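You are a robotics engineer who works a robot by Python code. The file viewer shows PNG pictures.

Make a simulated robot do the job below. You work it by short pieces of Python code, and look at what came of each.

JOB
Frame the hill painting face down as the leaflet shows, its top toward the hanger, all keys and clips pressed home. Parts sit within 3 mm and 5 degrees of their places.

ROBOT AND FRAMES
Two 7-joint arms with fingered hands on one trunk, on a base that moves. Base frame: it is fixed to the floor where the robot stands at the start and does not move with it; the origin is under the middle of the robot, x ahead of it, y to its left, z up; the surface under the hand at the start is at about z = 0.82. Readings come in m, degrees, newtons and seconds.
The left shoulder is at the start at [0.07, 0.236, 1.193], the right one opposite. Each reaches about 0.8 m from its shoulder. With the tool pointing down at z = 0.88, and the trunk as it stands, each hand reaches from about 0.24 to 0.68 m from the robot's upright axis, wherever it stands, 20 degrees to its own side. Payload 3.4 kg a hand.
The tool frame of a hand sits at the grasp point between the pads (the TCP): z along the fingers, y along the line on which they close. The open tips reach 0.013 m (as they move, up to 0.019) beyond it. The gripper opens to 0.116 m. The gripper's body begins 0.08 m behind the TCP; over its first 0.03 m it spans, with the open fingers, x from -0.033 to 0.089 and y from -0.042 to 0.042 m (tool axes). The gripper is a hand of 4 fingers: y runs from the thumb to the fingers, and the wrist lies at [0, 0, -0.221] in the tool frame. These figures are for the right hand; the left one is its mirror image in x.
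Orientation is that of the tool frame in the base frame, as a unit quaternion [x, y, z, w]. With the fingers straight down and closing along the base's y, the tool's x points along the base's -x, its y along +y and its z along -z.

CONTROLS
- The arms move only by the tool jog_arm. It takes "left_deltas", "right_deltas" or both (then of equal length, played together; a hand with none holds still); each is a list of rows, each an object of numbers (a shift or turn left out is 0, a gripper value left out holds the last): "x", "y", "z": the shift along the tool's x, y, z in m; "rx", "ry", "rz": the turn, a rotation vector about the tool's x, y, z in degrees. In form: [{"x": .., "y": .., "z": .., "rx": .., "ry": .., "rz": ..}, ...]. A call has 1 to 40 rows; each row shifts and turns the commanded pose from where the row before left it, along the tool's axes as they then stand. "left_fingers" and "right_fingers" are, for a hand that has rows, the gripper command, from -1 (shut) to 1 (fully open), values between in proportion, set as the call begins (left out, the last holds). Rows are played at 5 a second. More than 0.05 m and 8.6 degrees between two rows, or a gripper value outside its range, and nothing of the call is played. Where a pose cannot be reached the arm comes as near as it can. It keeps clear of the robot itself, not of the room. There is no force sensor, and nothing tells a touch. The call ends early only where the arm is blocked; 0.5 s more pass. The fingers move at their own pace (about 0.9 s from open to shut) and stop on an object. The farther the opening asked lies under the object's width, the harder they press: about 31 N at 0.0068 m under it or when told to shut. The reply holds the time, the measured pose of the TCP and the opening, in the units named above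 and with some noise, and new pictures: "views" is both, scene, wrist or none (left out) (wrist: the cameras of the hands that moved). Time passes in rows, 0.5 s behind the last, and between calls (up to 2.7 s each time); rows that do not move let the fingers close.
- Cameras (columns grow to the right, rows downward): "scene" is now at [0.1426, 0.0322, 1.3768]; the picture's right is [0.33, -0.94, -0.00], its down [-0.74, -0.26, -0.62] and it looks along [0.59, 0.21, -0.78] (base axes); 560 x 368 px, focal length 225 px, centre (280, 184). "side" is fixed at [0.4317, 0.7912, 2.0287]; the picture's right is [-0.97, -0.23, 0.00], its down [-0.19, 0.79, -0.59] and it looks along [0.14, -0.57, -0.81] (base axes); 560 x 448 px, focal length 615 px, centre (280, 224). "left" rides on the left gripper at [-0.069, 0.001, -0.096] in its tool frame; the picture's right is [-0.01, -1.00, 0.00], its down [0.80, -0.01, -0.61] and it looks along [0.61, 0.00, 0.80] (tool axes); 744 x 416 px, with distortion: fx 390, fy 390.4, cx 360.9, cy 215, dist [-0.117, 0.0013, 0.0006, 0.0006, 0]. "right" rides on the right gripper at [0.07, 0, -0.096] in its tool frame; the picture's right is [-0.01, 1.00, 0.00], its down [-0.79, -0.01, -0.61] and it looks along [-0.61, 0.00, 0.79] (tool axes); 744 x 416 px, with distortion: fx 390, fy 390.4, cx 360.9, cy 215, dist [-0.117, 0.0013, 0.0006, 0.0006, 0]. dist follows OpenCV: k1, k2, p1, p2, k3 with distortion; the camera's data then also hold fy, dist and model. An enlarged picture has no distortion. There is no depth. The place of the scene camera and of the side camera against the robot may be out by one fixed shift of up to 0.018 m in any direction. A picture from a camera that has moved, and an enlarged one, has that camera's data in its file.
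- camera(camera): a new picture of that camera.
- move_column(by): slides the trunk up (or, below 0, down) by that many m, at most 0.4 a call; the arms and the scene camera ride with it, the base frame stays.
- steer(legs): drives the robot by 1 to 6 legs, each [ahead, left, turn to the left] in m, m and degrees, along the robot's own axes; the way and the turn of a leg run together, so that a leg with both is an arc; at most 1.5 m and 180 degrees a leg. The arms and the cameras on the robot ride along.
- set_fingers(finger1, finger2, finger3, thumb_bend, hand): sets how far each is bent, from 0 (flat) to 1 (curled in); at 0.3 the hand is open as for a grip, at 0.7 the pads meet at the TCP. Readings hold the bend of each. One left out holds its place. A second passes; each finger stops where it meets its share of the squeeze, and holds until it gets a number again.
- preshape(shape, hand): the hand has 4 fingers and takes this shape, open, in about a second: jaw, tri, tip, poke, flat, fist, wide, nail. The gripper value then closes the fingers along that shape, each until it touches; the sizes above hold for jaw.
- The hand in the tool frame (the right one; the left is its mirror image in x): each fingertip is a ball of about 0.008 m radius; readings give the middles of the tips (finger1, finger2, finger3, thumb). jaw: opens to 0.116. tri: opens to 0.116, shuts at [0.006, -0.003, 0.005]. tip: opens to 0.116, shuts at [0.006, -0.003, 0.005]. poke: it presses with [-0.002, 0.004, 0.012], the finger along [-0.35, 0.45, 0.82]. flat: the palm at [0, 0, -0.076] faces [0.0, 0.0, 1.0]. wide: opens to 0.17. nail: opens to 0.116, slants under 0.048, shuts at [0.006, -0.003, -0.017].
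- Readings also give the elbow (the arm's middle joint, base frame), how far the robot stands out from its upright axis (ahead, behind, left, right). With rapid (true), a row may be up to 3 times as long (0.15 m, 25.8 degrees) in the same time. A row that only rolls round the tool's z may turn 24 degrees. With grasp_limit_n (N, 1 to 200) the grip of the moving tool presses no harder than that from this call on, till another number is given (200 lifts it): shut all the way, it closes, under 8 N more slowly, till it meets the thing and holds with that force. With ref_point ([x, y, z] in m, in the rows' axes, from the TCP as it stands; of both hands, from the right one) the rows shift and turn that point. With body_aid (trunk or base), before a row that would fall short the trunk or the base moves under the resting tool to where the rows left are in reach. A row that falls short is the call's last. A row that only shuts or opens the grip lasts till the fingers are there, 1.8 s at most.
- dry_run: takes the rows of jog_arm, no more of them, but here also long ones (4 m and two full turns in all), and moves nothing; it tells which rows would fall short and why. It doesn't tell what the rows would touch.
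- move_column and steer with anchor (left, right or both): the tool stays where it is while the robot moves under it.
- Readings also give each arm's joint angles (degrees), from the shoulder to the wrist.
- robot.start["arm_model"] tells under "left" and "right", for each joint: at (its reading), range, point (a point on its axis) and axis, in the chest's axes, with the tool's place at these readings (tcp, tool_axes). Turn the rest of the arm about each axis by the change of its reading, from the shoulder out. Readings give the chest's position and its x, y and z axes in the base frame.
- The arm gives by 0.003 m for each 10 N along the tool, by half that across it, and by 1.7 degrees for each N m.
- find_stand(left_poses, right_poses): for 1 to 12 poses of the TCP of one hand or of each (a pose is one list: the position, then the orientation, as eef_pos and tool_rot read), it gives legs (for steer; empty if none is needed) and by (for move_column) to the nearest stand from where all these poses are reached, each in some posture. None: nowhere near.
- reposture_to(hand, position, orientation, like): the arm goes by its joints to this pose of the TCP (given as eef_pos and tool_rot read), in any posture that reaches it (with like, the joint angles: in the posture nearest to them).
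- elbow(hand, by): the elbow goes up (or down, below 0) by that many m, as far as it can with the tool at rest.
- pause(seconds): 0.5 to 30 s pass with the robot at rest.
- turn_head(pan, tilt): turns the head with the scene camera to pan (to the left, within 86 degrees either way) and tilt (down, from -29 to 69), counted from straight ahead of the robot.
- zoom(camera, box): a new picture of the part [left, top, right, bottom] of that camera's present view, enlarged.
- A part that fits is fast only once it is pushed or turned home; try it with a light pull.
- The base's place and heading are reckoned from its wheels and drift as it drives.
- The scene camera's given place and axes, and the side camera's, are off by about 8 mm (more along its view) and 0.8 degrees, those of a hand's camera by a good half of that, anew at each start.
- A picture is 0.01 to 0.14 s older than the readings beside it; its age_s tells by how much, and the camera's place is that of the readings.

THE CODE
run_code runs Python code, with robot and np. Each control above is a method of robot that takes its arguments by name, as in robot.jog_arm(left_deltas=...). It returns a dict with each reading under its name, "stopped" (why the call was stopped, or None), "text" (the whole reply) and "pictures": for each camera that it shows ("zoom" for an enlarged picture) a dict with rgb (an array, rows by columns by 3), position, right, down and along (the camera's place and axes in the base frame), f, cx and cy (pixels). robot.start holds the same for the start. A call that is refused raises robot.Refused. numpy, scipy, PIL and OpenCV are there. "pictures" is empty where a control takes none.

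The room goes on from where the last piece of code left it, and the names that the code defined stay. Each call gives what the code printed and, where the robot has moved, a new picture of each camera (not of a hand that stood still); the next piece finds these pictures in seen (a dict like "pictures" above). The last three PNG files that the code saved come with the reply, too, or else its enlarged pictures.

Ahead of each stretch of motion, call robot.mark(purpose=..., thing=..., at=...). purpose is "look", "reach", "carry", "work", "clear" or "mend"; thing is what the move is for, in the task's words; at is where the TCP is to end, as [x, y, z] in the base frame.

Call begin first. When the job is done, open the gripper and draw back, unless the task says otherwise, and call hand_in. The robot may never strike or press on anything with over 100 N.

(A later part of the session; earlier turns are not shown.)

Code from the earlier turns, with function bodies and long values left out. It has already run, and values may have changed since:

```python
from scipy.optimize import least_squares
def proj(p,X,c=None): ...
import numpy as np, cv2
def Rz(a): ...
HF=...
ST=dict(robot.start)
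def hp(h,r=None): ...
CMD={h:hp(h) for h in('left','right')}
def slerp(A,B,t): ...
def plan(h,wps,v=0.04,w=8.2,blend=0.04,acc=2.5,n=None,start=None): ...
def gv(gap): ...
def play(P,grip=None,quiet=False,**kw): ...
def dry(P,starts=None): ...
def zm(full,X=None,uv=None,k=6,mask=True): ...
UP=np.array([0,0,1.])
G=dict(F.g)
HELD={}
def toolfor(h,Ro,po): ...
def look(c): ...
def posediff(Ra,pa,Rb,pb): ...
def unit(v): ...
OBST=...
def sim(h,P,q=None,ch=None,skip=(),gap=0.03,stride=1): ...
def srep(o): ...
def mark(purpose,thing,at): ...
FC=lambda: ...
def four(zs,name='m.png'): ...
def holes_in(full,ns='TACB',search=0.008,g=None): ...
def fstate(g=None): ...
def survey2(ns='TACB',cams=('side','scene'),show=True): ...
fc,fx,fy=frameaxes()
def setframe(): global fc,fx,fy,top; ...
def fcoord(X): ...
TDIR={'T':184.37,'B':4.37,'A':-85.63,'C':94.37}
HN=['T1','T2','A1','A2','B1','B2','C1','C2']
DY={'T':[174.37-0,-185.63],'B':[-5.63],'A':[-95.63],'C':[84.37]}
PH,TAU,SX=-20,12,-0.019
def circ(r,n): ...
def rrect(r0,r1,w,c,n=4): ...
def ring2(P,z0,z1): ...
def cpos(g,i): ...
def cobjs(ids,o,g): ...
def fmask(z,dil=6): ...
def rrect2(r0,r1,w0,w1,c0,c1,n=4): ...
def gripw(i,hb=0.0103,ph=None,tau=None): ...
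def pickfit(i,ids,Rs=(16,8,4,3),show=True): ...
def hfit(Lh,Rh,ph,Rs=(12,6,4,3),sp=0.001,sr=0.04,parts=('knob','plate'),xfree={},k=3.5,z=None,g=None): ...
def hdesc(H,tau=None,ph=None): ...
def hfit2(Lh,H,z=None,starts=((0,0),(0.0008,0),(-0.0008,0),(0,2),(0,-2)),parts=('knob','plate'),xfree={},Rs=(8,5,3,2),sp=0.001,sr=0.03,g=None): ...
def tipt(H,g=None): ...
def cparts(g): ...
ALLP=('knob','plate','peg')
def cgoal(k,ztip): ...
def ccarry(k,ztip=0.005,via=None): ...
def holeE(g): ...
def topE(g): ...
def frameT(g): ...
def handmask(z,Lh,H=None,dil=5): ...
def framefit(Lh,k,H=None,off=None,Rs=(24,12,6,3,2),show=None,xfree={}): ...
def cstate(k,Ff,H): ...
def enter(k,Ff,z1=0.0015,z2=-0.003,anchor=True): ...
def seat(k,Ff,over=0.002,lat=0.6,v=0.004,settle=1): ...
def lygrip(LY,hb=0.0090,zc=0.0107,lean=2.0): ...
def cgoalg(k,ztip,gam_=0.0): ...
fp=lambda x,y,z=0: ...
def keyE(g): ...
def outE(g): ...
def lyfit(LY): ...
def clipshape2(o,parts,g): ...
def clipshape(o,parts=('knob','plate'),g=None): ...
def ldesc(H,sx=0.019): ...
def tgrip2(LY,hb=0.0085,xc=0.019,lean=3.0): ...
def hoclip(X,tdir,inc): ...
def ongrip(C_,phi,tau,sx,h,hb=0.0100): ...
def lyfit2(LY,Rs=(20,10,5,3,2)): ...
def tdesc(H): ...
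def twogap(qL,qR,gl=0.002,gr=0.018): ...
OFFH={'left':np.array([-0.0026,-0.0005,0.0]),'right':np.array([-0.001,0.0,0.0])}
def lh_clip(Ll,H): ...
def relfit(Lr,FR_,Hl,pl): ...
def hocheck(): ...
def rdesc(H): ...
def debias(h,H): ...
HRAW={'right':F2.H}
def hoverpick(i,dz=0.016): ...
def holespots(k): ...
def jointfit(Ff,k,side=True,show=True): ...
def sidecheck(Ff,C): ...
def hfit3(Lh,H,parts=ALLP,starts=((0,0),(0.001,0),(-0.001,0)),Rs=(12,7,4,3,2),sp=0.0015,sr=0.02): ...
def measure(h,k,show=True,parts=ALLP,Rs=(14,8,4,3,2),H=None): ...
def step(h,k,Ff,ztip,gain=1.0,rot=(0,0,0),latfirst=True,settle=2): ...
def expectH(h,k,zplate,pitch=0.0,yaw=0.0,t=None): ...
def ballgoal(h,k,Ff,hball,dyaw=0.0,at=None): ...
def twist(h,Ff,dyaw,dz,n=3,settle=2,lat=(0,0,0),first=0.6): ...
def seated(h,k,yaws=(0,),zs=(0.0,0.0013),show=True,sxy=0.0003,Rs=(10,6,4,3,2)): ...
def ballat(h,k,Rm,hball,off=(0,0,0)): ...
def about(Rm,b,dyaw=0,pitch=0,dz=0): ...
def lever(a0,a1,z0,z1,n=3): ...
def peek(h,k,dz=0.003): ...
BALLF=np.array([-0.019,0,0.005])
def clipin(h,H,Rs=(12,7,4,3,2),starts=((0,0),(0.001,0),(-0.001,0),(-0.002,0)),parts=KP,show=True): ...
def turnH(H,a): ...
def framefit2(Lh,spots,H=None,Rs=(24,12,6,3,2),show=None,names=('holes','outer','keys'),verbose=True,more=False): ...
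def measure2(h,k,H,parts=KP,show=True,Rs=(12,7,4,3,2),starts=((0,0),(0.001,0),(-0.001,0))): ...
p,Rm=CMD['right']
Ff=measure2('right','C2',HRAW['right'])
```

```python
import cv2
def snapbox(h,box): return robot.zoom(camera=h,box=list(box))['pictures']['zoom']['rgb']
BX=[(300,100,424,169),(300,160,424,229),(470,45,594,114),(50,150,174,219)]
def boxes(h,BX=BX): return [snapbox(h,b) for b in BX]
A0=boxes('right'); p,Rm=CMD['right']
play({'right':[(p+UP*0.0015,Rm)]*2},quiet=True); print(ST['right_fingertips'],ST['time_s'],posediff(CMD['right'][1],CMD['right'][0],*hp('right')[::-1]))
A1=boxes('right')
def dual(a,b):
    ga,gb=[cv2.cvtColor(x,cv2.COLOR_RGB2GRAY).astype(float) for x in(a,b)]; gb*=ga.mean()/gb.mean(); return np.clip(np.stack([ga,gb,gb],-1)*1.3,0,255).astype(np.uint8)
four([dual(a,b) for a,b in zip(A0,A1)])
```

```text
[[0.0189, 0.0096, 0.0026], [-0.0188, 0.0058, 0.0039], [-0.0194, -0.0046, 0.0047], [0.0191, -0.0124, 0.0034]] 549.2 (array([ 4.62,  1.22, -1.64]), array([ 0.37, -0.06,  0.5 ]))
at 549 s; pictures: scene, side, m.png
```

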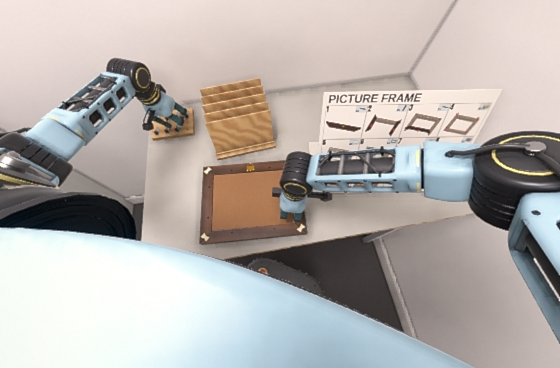

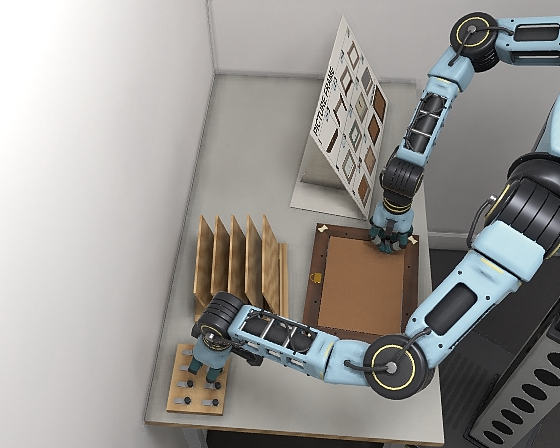

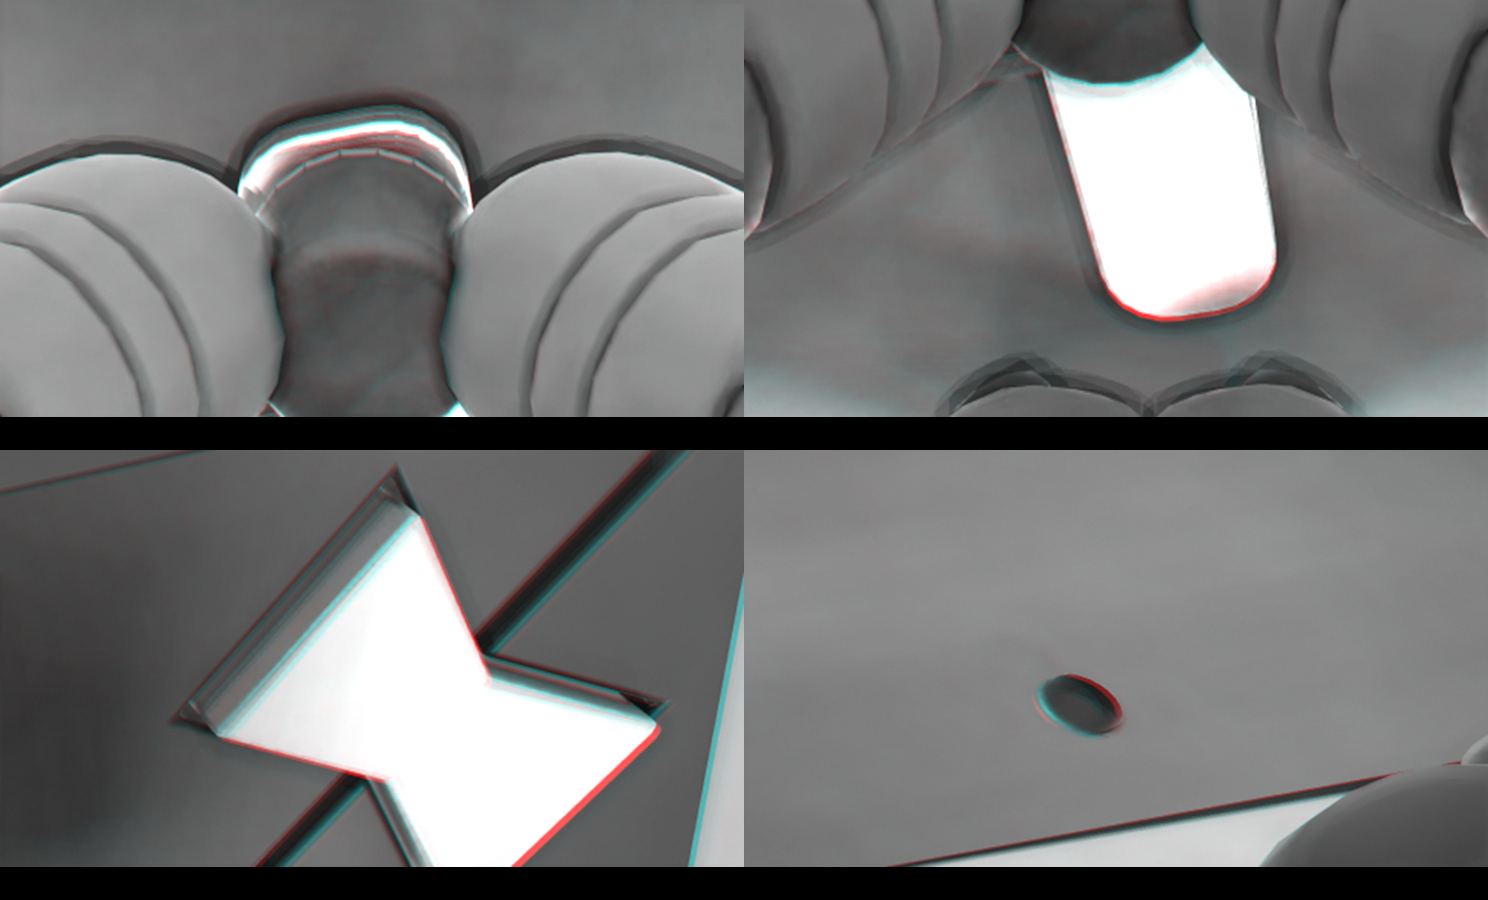

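```python
BALL=BALLF
F=pickfit(5,[5,6,7,1,2])
p,Rm=CMD['right']; print(p,np.degrees(np.arctan2(Rm[1,0],Rm[0,0])))
print(OBST if not isinstance(OBST,dict) else list(OBST))
for park in ((0.33,-0.24,1.10),(0.30,-0.26,1.12),(0.384,-0.303,1.248)):
    P=plan('right',[(p+UP*0.03,Rm,0.01),(np.array([p[0]-0.03,p[1]-0.02,1.02]),Rm),(np.array(park),Rm)],v=0.048,w=8.4,blend=0.06)
    print(park,len(P),srep(sim('right',P,gap=0.018)),dry({'right':P}))
```

```text
true-cmd [0.17 0.12 0.05] [ 0.32  0.39 -0.24] true-read [-2.71 -1.62 -0.61] ball-knob x,y,h [ 0.08 -0.17 24.98] [(110, 0.41), (116, 0.47), (122, 0.39), (48, 0.97)]
[ 0.3871 -0.0507  0.8566] -96.33
['leaf', 'leafback', 'dP', 'dGl', 'dBk', 'dM', 'dFi']
(0.33, -0.24, 1.1) 10 ({'e': 0.0, 'lim': 11.337, 'leaf': 0.052, 'table': 0.068}, [107.0, 49.0, -106.0, 133.0, 96.0, -79.0, -115.0]) every row is in reach
(0.3, -0.26, 1.12) 11 ({'e': 0.0, 'lim': 5.07, 'leaf': 0.052, 'table': 0.068}, [110.0, 58.0, -105.0, 139.0, 99.0, -83.0, -117.0]) every row is in reach
(0.384, -0.303, 1.248) 13 ({'e': 0.0, 'lim': 15.851, 'leaf': 0.052, 'table': 0.068}, [116.0, 49.0, -92.0, 110.0, 113.0, -99.0, -133.0]) every row is in reach
at 549 s; pictures: scene, side, t.png, m.png
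```

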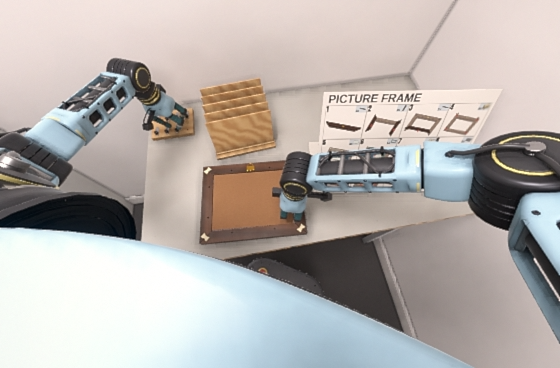

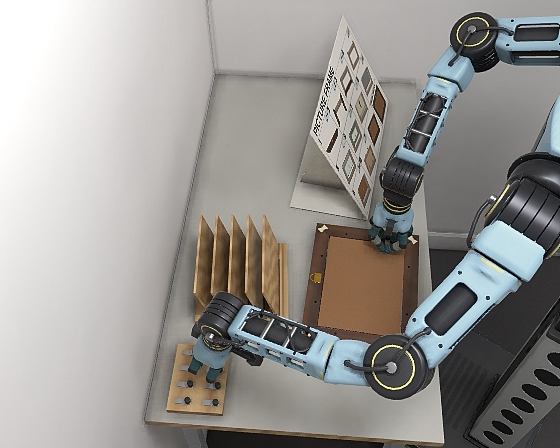

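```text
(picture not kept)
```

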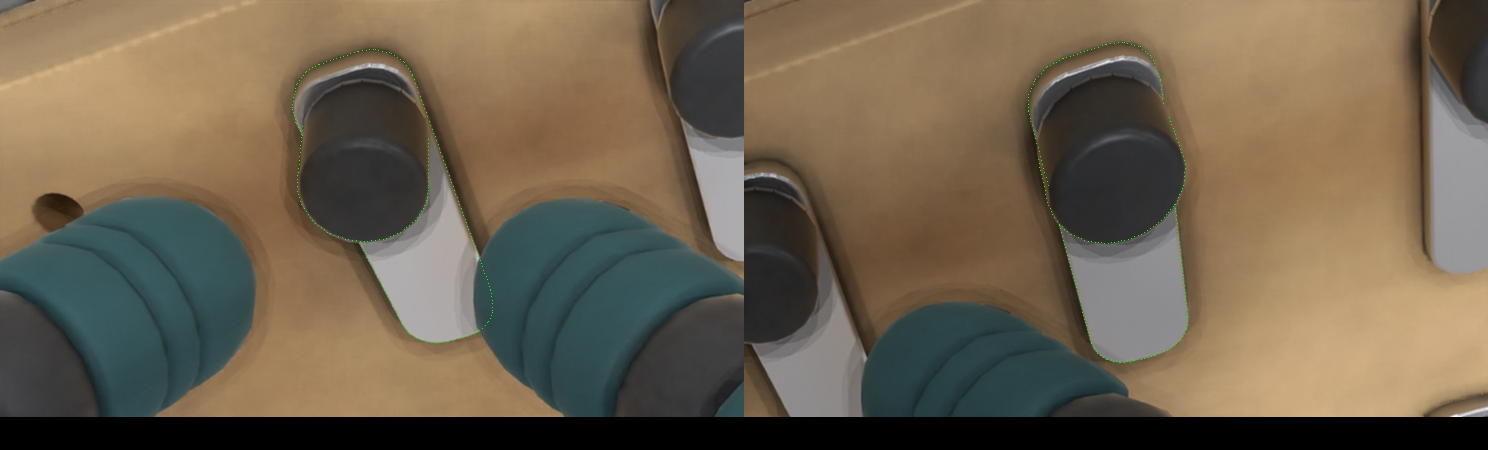

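```python
p,Rm=CMD['right']; mark('clear','first clip',(0.384,-0.303,1.248))
play({'right':[(p-UP*0.003,Rm)]},quiet=True); p,Rm=CMD['right']
PR=[(p,Rm),(p+UP*0.003,Rm)]+plan('right',[(p+UP*0.03,Rm,0.01),(np.array([p[0]-0.03,p[1]-0.02,1.02]),Rm),(np.array((0.384,-0.303,1.248)),Rm)],v=0.048,w=8.4,blend=0.06,start=(p+UP*0.003,Rm))
CMD['left']=(F.t,F.Rt); w=gripw(5,hb=0.0088); pl,Rl=CMD['left']
PL=[(pl+(w[0]-pl)*t,slerp(Rl,w[1],t)) for t in (0.3,0.6,0.85,1.0)]; PL=[(pl,Rl)]*(len(PR)-len(PL)-1)+PL+[PL[-1]]
print(len(PR),len(PL),dry({'left':PL,'right':PR}))
mark('reach','second clip',w[0])
play({'left':PL,'right':PR},{'right':gv(0.02)},quiet=True); print(ST['left_fingertips'],ST['time_s'])
BALL=np.array([SX,0,0.005]); F=pickfit(5,[5,6,7])
```

```text
15 15 every row is in reach
[[-0.0195, 0.0171, 0.0045], [0.019, 0.017, 0.0051], [0.02, -0.0172, 0.0049], [-0.0195, -0.0163, 0.0041]] 554.0
true-cmd [ 0.49 -0.49  0.3 ] [-0.15  0.02  0.16] true-read [-1.55 -0.44  0.94] ball-knob x,y,h [0.56 0.46 9.1 ] [(116, 0.4), (99, 0.47), (132, 0.43)]
at 554 s; pictures: scene, right, left, side, t.png, m.png
```

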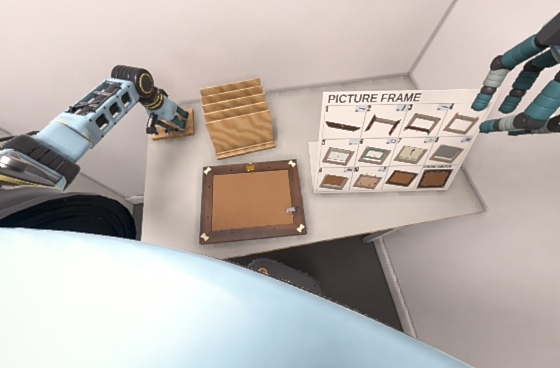

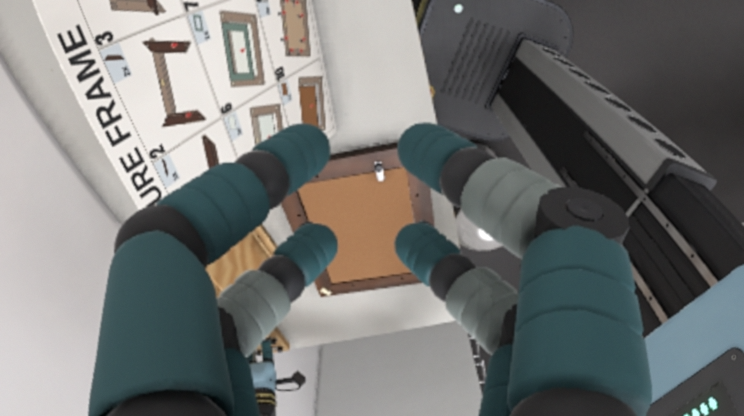

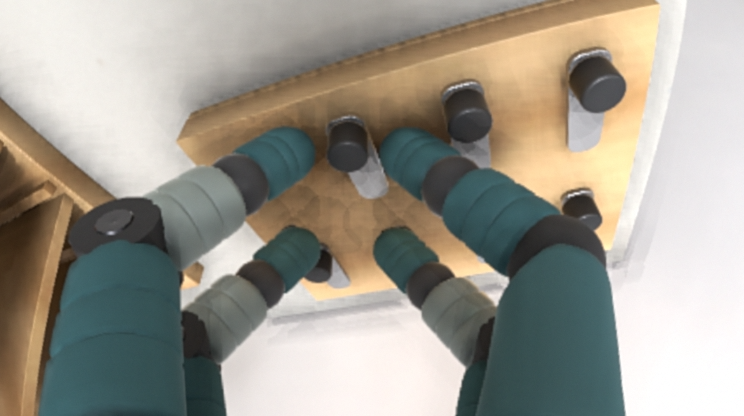

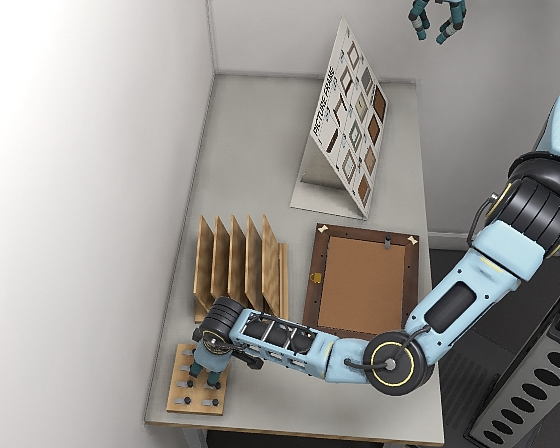

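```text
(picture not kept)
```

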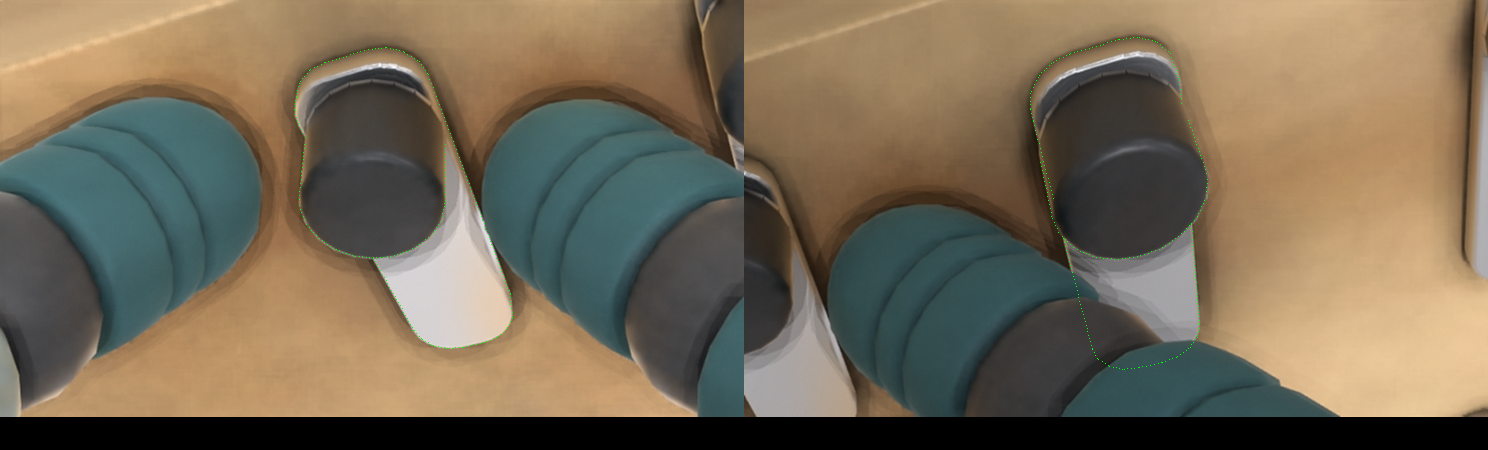

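```python
pl,Rl=CMD['left']; q=(pl-unit(Rl[:,0]*[1,1,0])*0.0003-UP*0.0003,Rl)
play({'left':[q,q,q]},{'left':-1},quiet=True,grasp_limit_n=7); print(ST['left_fingertips'],ST['time_s'])
R_,p_=cpos(G,5); H5=(F.Rt.T@R_,F.Rt.T@(p_-F.t))
Fc=clipin('left',H5,starts=((0,0),(0.001,0),(-0.001,0)))
a=robot.zoom(camera='scene',box=[340,155,440,205])['pictures']['zoom']['rgb']; b=zm(look('side'),HF['C2'](G)+[0,0.01,0],k=6,mask=False)['rgb']
from PIL import Image
Image.fromarray(np.concatenate([np.pad(a,((0,448-a.shape[0]),(0,0),(0,0))),b],1)).save('v.png')
```

```text
[[-0.0187, 0.0103, 0.0038], [0.0199, 0.0062, 0.0029], [0.0193, -0.0062, 0.0031], [-0.0185, -0.0127, 0.0037]] 555.3
ball in clip [ 0.07 -0.13  8.91] raw [ 0.07 -0.13  8.91] clip rpy in world [ 0.3 -1.1 11.9] [103, 103, 27]
at 555 s; pictures: scene, left, side, m.png, t.png, v.png
```

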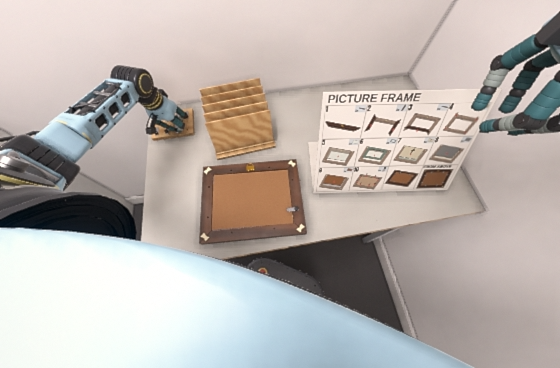

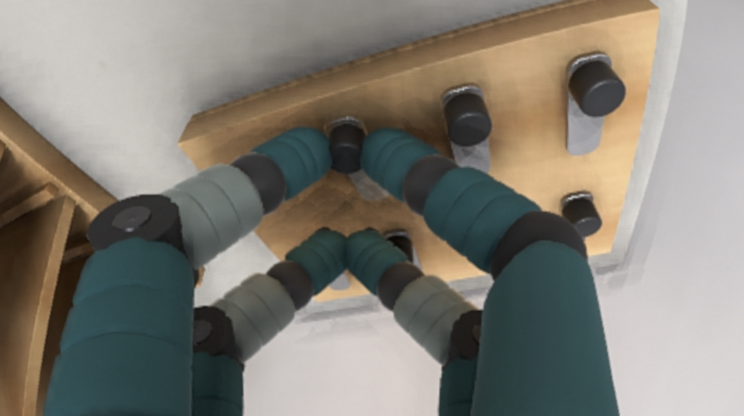

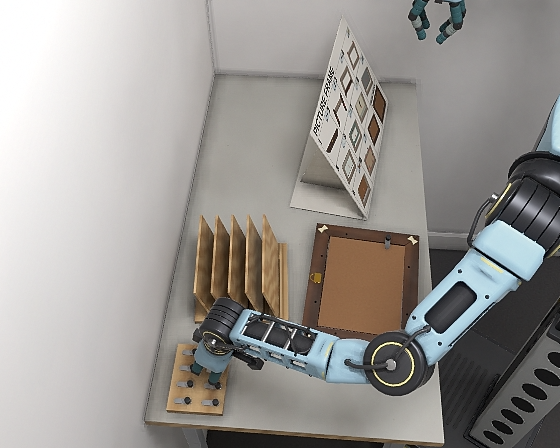

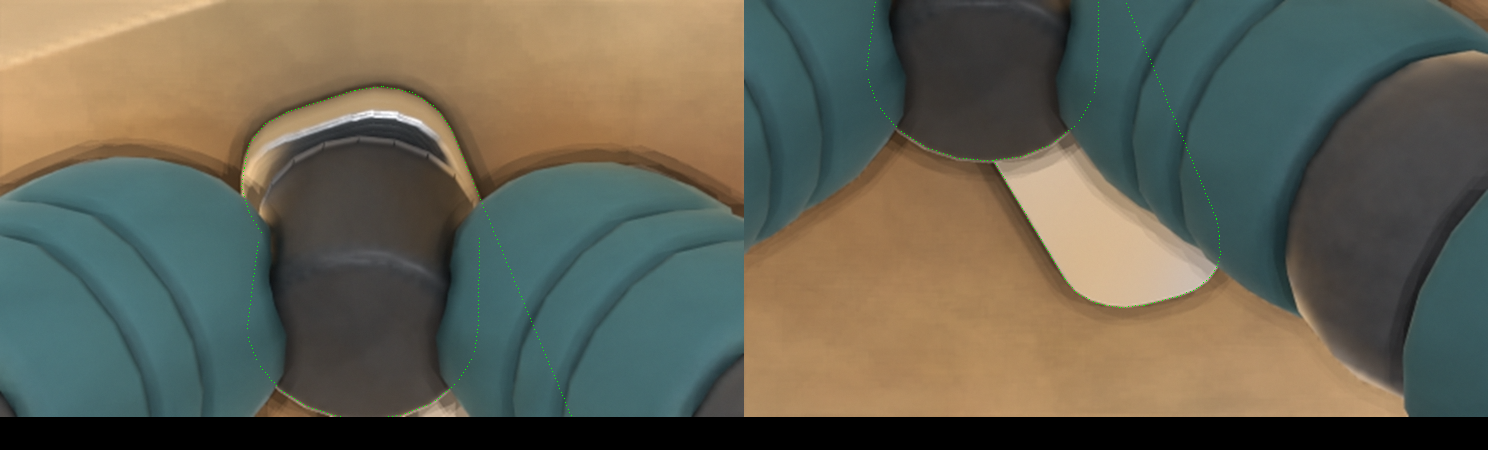

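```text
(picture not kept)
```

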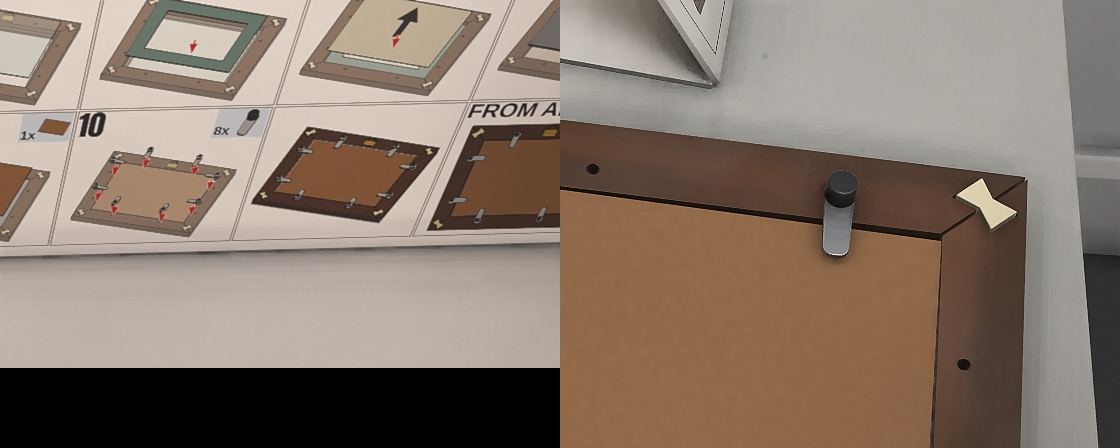

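```python
G0=dict(G); fstate(); obs=survey2(ns='')
for k in HN: print(k,fcoord(HF[k](G)).round(1))
for c,k,Y in obs: print(c,k,((Y-HF[k](G))*1000).round(2))
```

```text
angles T,A,C,B 4.36 4.34 4.39 4.38
{'FL': (0.17, 0.41), 'FR': (0.12, -0.16), 'NL': (0.14, -0.02), 'NR': (0.07, 0.2)}
   A ends off (along T, inward) [[-0.2, 0.4], [-0.1, 0.4]]
   C ends off (along T, inward) [[-0.1, 0.2], [0.0, 0.2]]
   B ends off (along T, inward) [[-0.2, 0.5], [-0.2, 0.4]]
['siT1', 'siT2', 'siA2', 'siC1', 'siB1', 'siB2', 'scT1', 'scT2', 'scA1', 'scA2', 'scC1', 'scC2', 'scB1', 'scB2'] rms mm 0.61 moved [ 1.22  0.4   0.51 -0.1  -0.43  0.38  2.67 -1.4   0.73  0.99 -1.67  0.49]
angles T,A,C,B 4.36 4.34 4.39 4.38
{'FL': (0.17, 0.41), 'FR': (0.12, -0.16), 'NL': (0.14, -0.02), 'NR': (0.07, 0.2)}
   A ends off (along T, inward) [[-0.2, 0.4], [-0.1, 0.4]]
   C ends off (along T, inward) [[-0.1, 0.2], [0.0, 0.2]]
   B ends off (along T, inward) [[-0.2, 0.5], [-0.2, 0.4]]
T1 [98.2 60.1  0. ]
T2 [ 98.2 -59.9   0. ]
A1 [-48.2 128.    0. ]
A2 [ 47.8 127.9   0. ]
B1 [-98.2 -60.1   0. ]
B2 [-98.2  59.9   0. ]
C1 [  48.  -127.9    0. ]
C2 [ -48. -128.    0.]
side T1 [ 0.65  0.23 -0.  ]
side T2 [ 1.78  0.2  -0.  ]
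side A2 [ 0.07 -0.02 -0.  ]
side C1 [ 2.46 -0.92 -0.  ]
side B1 [ 1.42 -1.56 -0.  ]
side B2 [ 0.44 -1.42 -0.  ]
scene T1 [-0.56  0.    0.  ]
scene T2 [ 0.45 -0.02  0.  ]
scene A1 [-1.37 -0.82  0.  ]
scene A2 [-1.27 -0.26  0.  ]
scene C1 [ 1.08 -0.93  0.  ]
scene C2 [-2.23 -2.3  -0.  ]
scene B1 [ 0.11 -1.66  0.  ]
scene B2 [-0.95 -1.6   0.  ]
at 555 s; pictures: t.png
```

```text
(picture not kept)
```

```python
Ls=look('scene'); Ld=look('side'); ims=[]
for L_ in (Ld,Ls):
    row=[]
    for sx,sy in ((1,1),(1,-1),(-1,1),(-1,-1)):
        X=fp(sx*104,sy*134,0); z=zm(L_,X,k=6,mask=False); u,v=proj(z,X)[0]; s=70 if L_ is Ld else 60; im=np.pad(z['rgb'],((100,100),(100,100),(0,0))); c=im[int(v)+100-s:int(v)+100+s,int(u)+100-s:int(u)+100+s]
        row.append(cv2.resize(c,(440,440),interpolation=cv2.INTER_CUBIC))
    ims.append(np.concatenate(row,1))
Image.fromarray(np.clip(np.concatenate(ims,0)*1.35,0,255).astype(np.uint8)).save('v.png')
```

```text
at 555 s; pictures: t.png, v.png
```

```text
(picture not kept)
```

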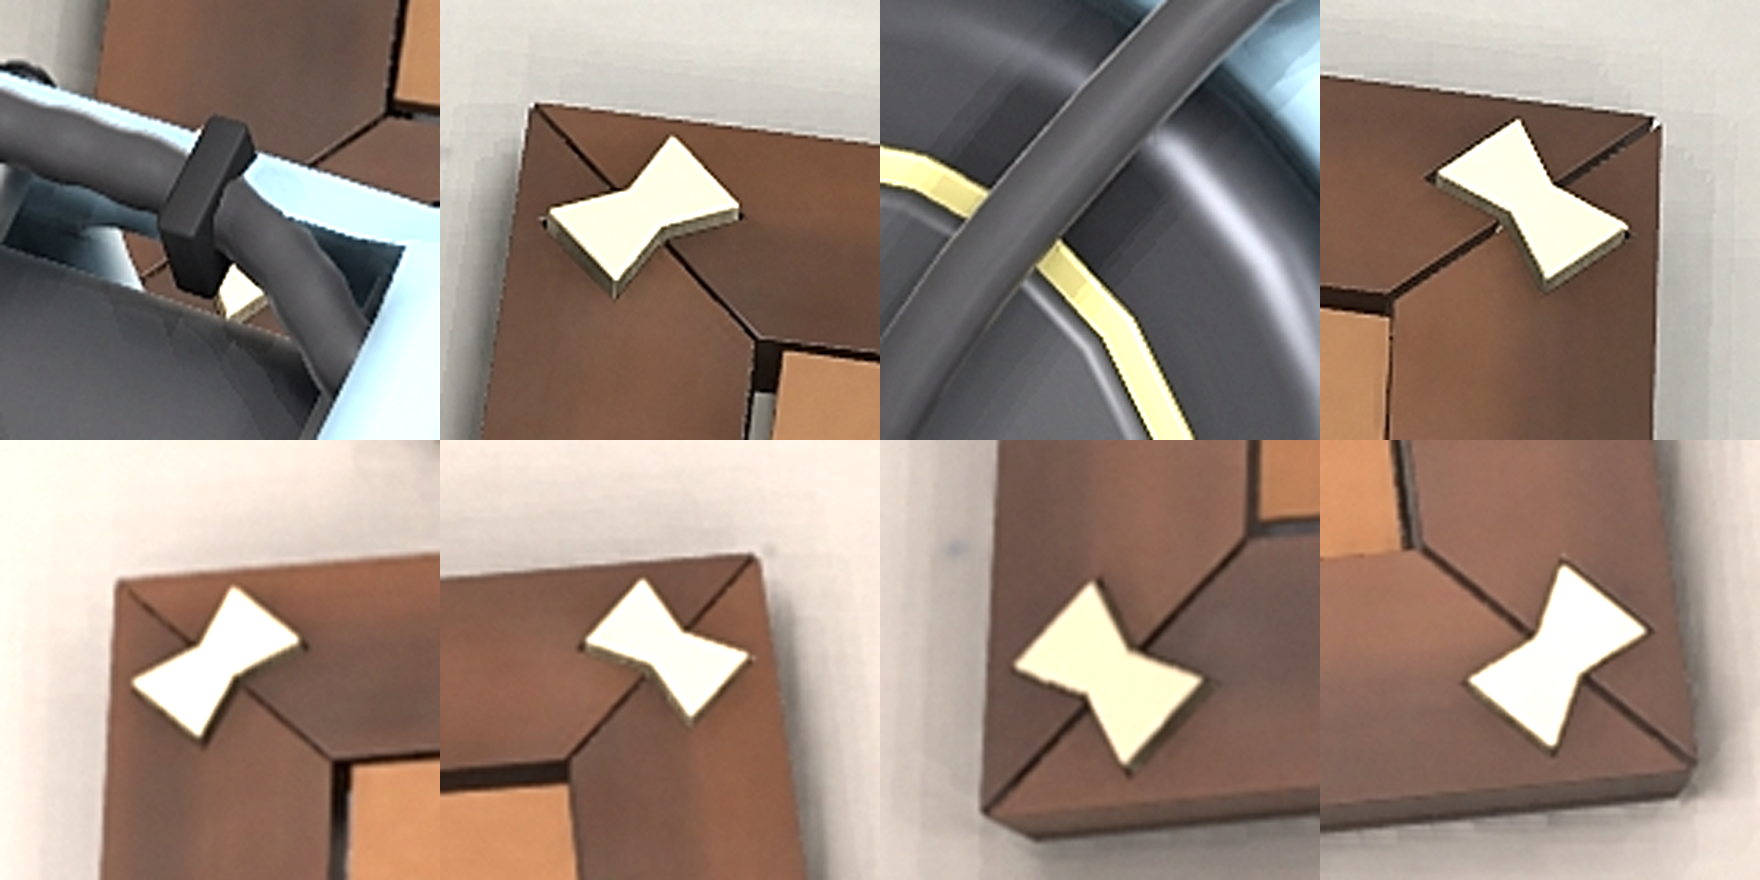

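```python
DONE=['C2']
def survey4(cams=('side','scene'),rigid=0.0004):
    obs=[]
    for c in cams:
        for k,o in holes_in(look(c),search=0.010).items():
            if o['q']>0.55 and 0.75<o['r']<1.25 and k not in DONE: obs.append((c,k,o['Y']))
    c0=FC()
    def f(x):
        g=dict(G)
        for i,n in enumerate('TACB'):
            d=np.array([G[n+'x'],G[n+'y']])-c0[:2]; g[n+'x']+=x[3*i]+x[16]-x[18]*d[1]; g[n+'y']+=x[3*i+1]+x[17]+x[18]*d[0]; g[n+'t']+=x[3*i+2]+x[18]
        r=[]
        for c,k,Y in obs:
            if c=='scene': d=Y-c0; Y=Y+[x[12]-x[14]*d[1]+x[15]*d[0],x[13]+x[14]*d[0]+x[15]*d[1],0]
            r+=list((HF[k](g)-Y)[:2]/0.0002)
        r+=list(x[:12]/np.tile([rigid,rigid,rigid/0.15],4))+list(x[12:16]/[0.002,0.002,0.004,0.003])+list(x[16:]/[0.01,0.01,0.05]); return np.array(r),g
    s=least_squares(lambda x:f(x)[0],np.zeros(19),loss='soft_l1',x_scale=1e-3); r,g=f(s.x)
    print([c[:2]+k for c,k,_ in obs],'rms mm',round(np.sqrt(np.mean(r[:2*len(obs)]**2))*0.2,2),'frame',(s.x[16:]*[1000,1000,57.3]).round(2),'rails',(s.x[:12]*np.tile([1000,1000,57.3],4)).round(2))
    for n in 'TACB':
        for a in 'xyt': G[n+a]=g[n+a]
    setframe(); hd=np.degrees(np.arctan2(fx[1],fx[0])); TDIR.update(T=hd+180,B=hd,A=hd-90,C=hd+90); print('heading',round(hd,2),TDIR)
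print(TDIR); survey4(); fstate(); print(DY)
HELD['left']=Fc.Hd; HRAW['left']=Fc.H
for k in ('C1','T2','T1','B1','B2','A1','A2'): print(k,HF[k](G).round(4))
```

```text
{'T': 184.37, 'B': 4.37, 'A': -85.63, 'C': 94.37}
['siT1', 'siT2', 'siA2', 'siC1', 'siB1', 'siB2', 'scT1', 'scT2', 'scA1', 'scA2', 'scC1', 'scB1', 'scB2'] rms mm 0.07 frame [ 1.17 -0.68  0.48] rails [ 0.11  0.05  0.02 -0.04  0.31 -0.05  0.18 -0.5  -0.05 -0.26  0.01  0.01]
recess {'FL': [88.4, 118.2], 'FR': [88.4, -118.4], 'NL': [-88.4, 118.5], 'NR': [-88.4, -118.3]} [0.4238 0.0638 0.8402]
heading 4.86 {'T': np.float64(184.86471758360622), 'B': np.float64(4.864717583606223), 'A': np.float64(-85.13528241639378), 'C': np.float64(94.86471758360622)}
angles T,A,C,B 4.86 4.78 4.82 4.87
{'FL': (0.37, 0.34), 'FR': (0.59, 0.29), 'NL': (0.57, 0.06), 'NR': (0.68, 0.15)}
   A ends off (along T, inward) [[-0.0, 0.5], [0.3, 0.5]]
   C ends off (along T, inward) [[-0.5, 0.2], [-0.6, 0.2]]
   B ends off (along T, inward) [[-0.1, 0.9], [-0.1, 0.8]]
{'T': [174.37, -185.63], 'B': [-5.63], 'A': [-95.63], 'C': [84.37]}
C1 [ 0.4827 -0.0601  0.8402]
T2 [0.527  0.0125 0.8402]
T1 [0.5168 0.1321 0.8402]
B1 [ 0.3309 -0.0043  0.8402]
B2 [0.3207 0.1153 0.8402]
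A1 [0.365  0.1877 0.8402]
A2 [0.4607 0.1957 0.8402]
at 555 s; pictures: t.png
```

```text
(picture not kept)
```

```python
Fp=pickfit(5,[6,7,3],show=False)
CMD0=CMD['left']; pl,Rl=CMD['left']; print(OFFH)
def ccarry(k,ztip=0.005,via=None,verbose=True):
    p,Rm=CMD['left']; w=toolfor('left',*cgoal(k,ztip)); dy=DY[k[0]][0]
    def rot(t): return Rz(np.radians(dy)*t)@slerp(Rm,Rz(-np.radians(dy))@w[1],t)
    via=via or VIA[k]; p1=p+UP*0.016
    W=[(p1+UP*0.012,Rm,0.012)]+[(np.array(x),rot(t)) for x,t in via]+[(w[0]+UP*0.03,w[1],0.02),w]
    P=[(p+UP*0.005,Rm),(p1,Rm)]+plan('left',W,v=0.045,w=8.4,blend=0.05,start=(p1,Rm))
    if verbose: o=sim('left',P,gap=0.008); print(k,len(P),srep(o),dry({'left':P[:40]}))
    return P
VIA={'A1':[((0.56,0.30,0.905),0.4)],'A2':[((0.58,0.30,0.905),0.4)],'B1':[((0.55,0.29,0.905),0.3)],'B2':[((0.55,0.29,0.905),0.3)],'C1':[((0.53,0.29,0.92),0.3),((0.47,0.10,0.92),0.75)],'T1':[((0.53,0.30,0.93),0.35),((0.455,0.20,0.92),0.8)],'T2':[((0.53,0.30,0.93),0.35),((0.455,0.16,0.92),0.8)]}
for k in ('C1','T2','T1','B1','B2','A1','A2'): P=ccarry(k)
```

```text
true-cmd [-0.26 -0.47  0.41] [-0.25  0.09  0.24] true-read [-1.91 -0.98 -0.35] ball-knob x,y,h [-0.48  0.63  8.92] [(110, 0.48), (131, 0.44), (48, 0.54)]
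{'left': array([-0.0026, -0.0005,  0.    ]), 'right': array([-0.005 , -0.0003,  0.    ])}
C1 17 ({'e': 0.0, 'lim': 2.215, 'leaf': 0.029, 'dP': 0.049, 'dGl': 0.047, 'dBk': 0.048, 'dM': 0.048, 'dFi': 0.053, 'wall': 0.078, 'table': 0.056}, [15.0, 7.0, -38.0, 92.0, 7.0, -107.0, 42.0]) every row is in reach
T2 26 ({'e': 0.0, 'lim': 0.057, 'leaf': 0.077, 'dP': 0.042, 'dGl': 0.053, 'dBk': 0.05, 'dM': 0.048, 'dFi': 0.053, 'wall': 0.078, 'table': 0.056}, [16.0, 16.0, -26.0, 91.0, 27.0, -108.0, 122.0]) every row is in reach
T1 26 ({'e': 0.0, 'lim': 0.024, 'dP': 0.024, 'dGl': 0.053, 'dBk': 0.05, 'dM': 0.048, 'dFi': 0.053, 'wall': 0.078, 'table': 0.056}, [-1.0, 24.0, -8.0, 104.0, 27.0, -109.0, 109.0]) every row is in reach
B1 17 ({'e': 0.0, 'self': 0.043, 'lim': 7.732, 'dP': 0.046, 'dGl': 0.046, 'dBk': 0.048, 'dM': 0.048, 'dFi': 0.053, 'wall': 0.078, 'table': 0.056}, [-9.0, 27.0, -50.0, 126.0, 1.0, -93.0, -29.0]) every row is in reach
B2 15 ({'e': 0.006, 'self': 0.049, 'lim': 0.121, 'dP': 0.047, 'dGl': 0.046, 'dBk': 0.047, 'dM': 0.048, 'dFi': 0.053, 'wall': 0.078, 'table': 0.056}, [-39.0, 43.0, -26.0, 140.0, 3.0, -78.0, -37.0]) left hand would fall short: row 13 (row 13: joint 4 at its end (1 is at the shoulder); short by 0.029 m and 0.0 degrees; another posture of the arm reaches the last pose; with body_aid the robot looks for a place from which the rows are in reach)
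A1 17 ({'e': 0.0, 'lim': 2.95, 'dP': 0.057, 'dGl': 0.052, 'dBk': 0.05, 'dM': 0.048, 'dFi': 0.053, 'wall': 0.078, 'table': 0.056}, [-48.0, 73.0, -7.0, 134.0, 46.0, -55.0, -128.0]) every row is in reach
A2 17 ({'e': 0.0, 'lim': 20.493, 'dP': 0.047, 'dGl': 0.052, 'dBk': 0.05, 'dM': 0.048, 'dFi': 0.053, 'wall': 0.078, 'table': 0.056}, [-23.0, 70.0, -15.0, 120.0, 62.0, -62.0, -143.0]) every row is in reach
at 555 s; pictures: scene, side, t.png
```

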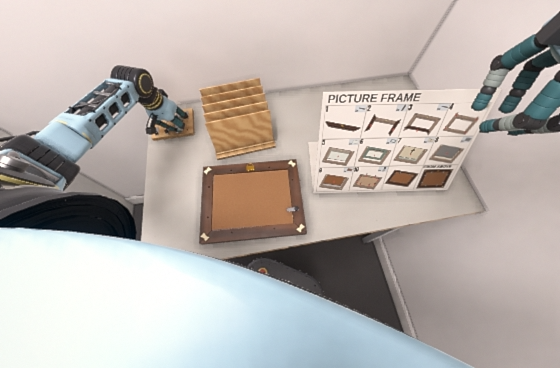

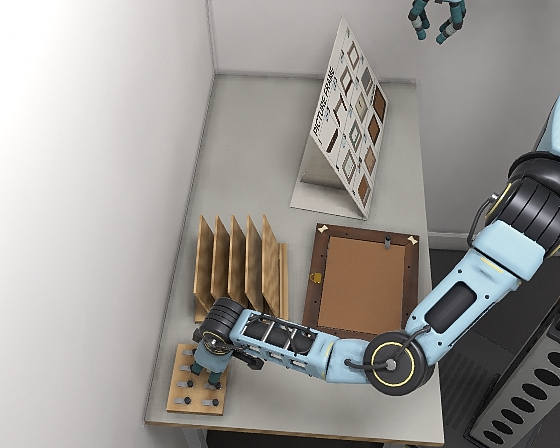

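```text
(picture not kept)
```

```python
P=ccarry('A2',0.004); mark('carry','second clip to its hole on the left rail',P[-1][0])
play({'left':P+[P[-1]]*2},quiet=True); print(ST['left_fingertips'],ST['time_s'])
Ff=measure2('left','A2',HRAW['left'],parts=ALLP)
```

```text
A2 17 ({'e': 0.0, 'lim': 20.636, 'dP': 0.047, 'dGl': 0.052, 'dBk': 0.05, 'dM': 0.048, 'dFi': 0.053, 'wall': 0.078, 'table': 0.056}, [-23.0, 70.0, -15.0, 119.0, 62.0, -62.0, -143.0]) every row is in reach
[[-0.0195, 0.011, 0.0046], [0.0192, 0.0062, 0.0041], [0.0197, -0.0065, 0.0042], [-0.0188, -0.0106, 0.0038]] 560.1
left true-cmd [ 0.02 -1.94 -0.22] [-0.31 -0.5   0.32] true-read [-2.49 -1.19 -1.35] [-0.05 -0.2   0.1 ]  sc [125, 125, 125, 125, 123, 122, 120, 112, 103, 23]
  tip (in,side,up) [1.58 0.13 3.4 ] plate [ 1.66 -0.   12.47] rpy [0.88 0.54 2.28] | ball in clip [ 0.26 -0.16  9.25] fit [107, 86, 40]
at 560 s; pictures: scene, left, side, t.png, m.png
```

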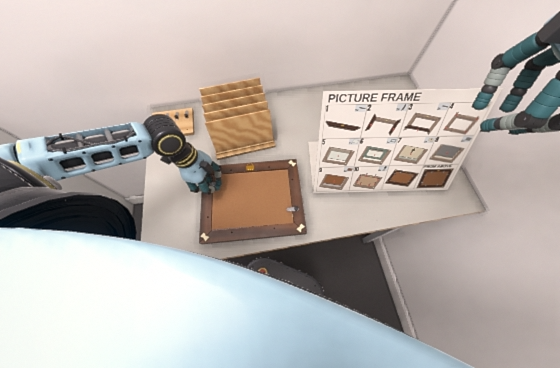

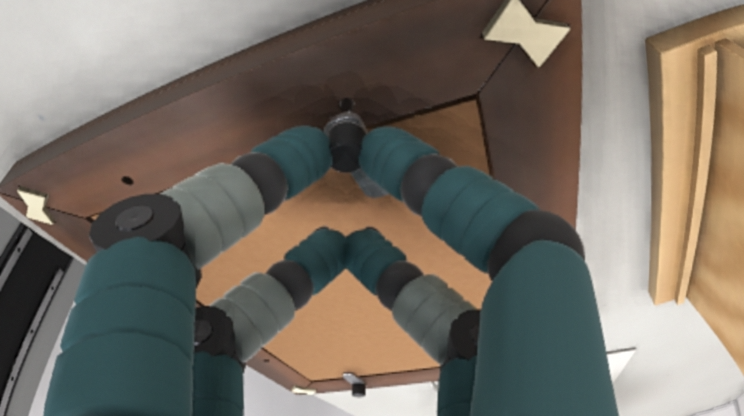

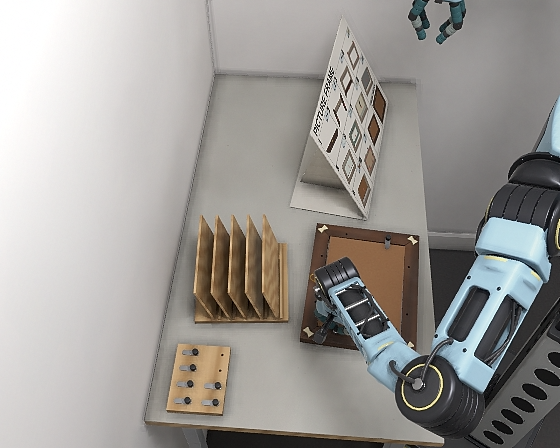

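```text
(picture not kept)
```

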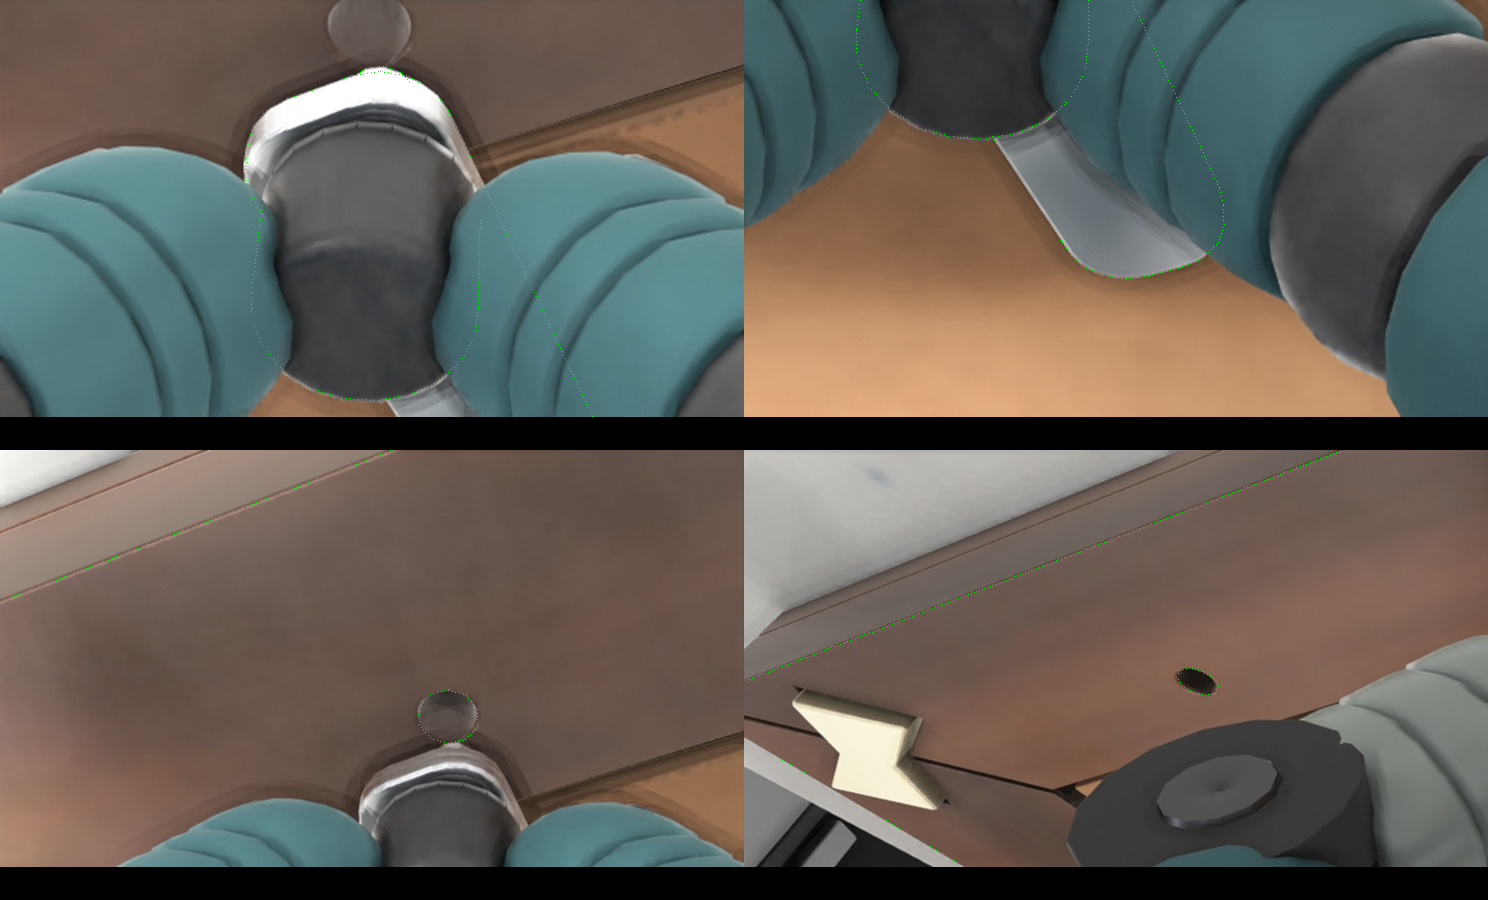

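```python
step('left','A2',Ff,0.0010,gain=1.0,rot=(0,0,1),settle=1)
Ff=measure2('left','A2',HRAW['left'],parts=ALLP)
```

```text
step [-0.27  1.56  0.  ] -2.4 [[-0.0195, 0.011, 0.0046], [0.0192, 0.0062, 0.0041], [0.0197, -0.0065, 0.0042], [-0.0188, -0.0106, 0.0038]] 561.2
left true-cmd [ 0.15 -1.27 -0.68] [-0.33 -0.29  0.46] true-read [-4.15 -0.12  1.19] [ 0.06 -0.06  0.09]  sc [118, 117, 117, 113, 95, 94, 93, 89, 88, 77]
  tip (in,side,up) [-0.65  0.02  0.45] plate [-0.55 -0.09  9.52] rpy [0.68 0.64 0.21] | ball in clip [ 0.21 -0.14  9.32] fit [105, 105, 105]
at 561 s; pictures: scene, side, t.png, m.png
```

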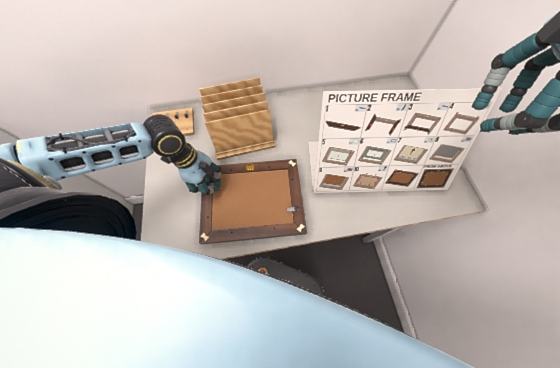

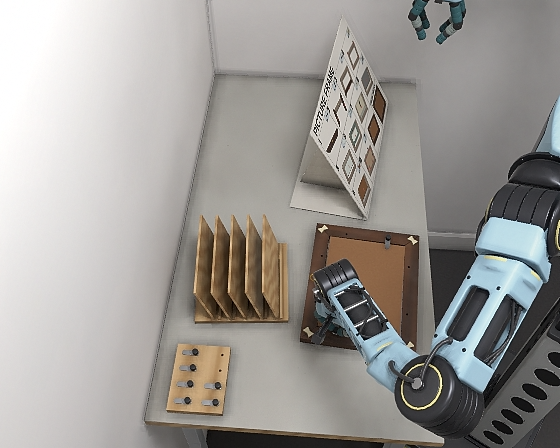

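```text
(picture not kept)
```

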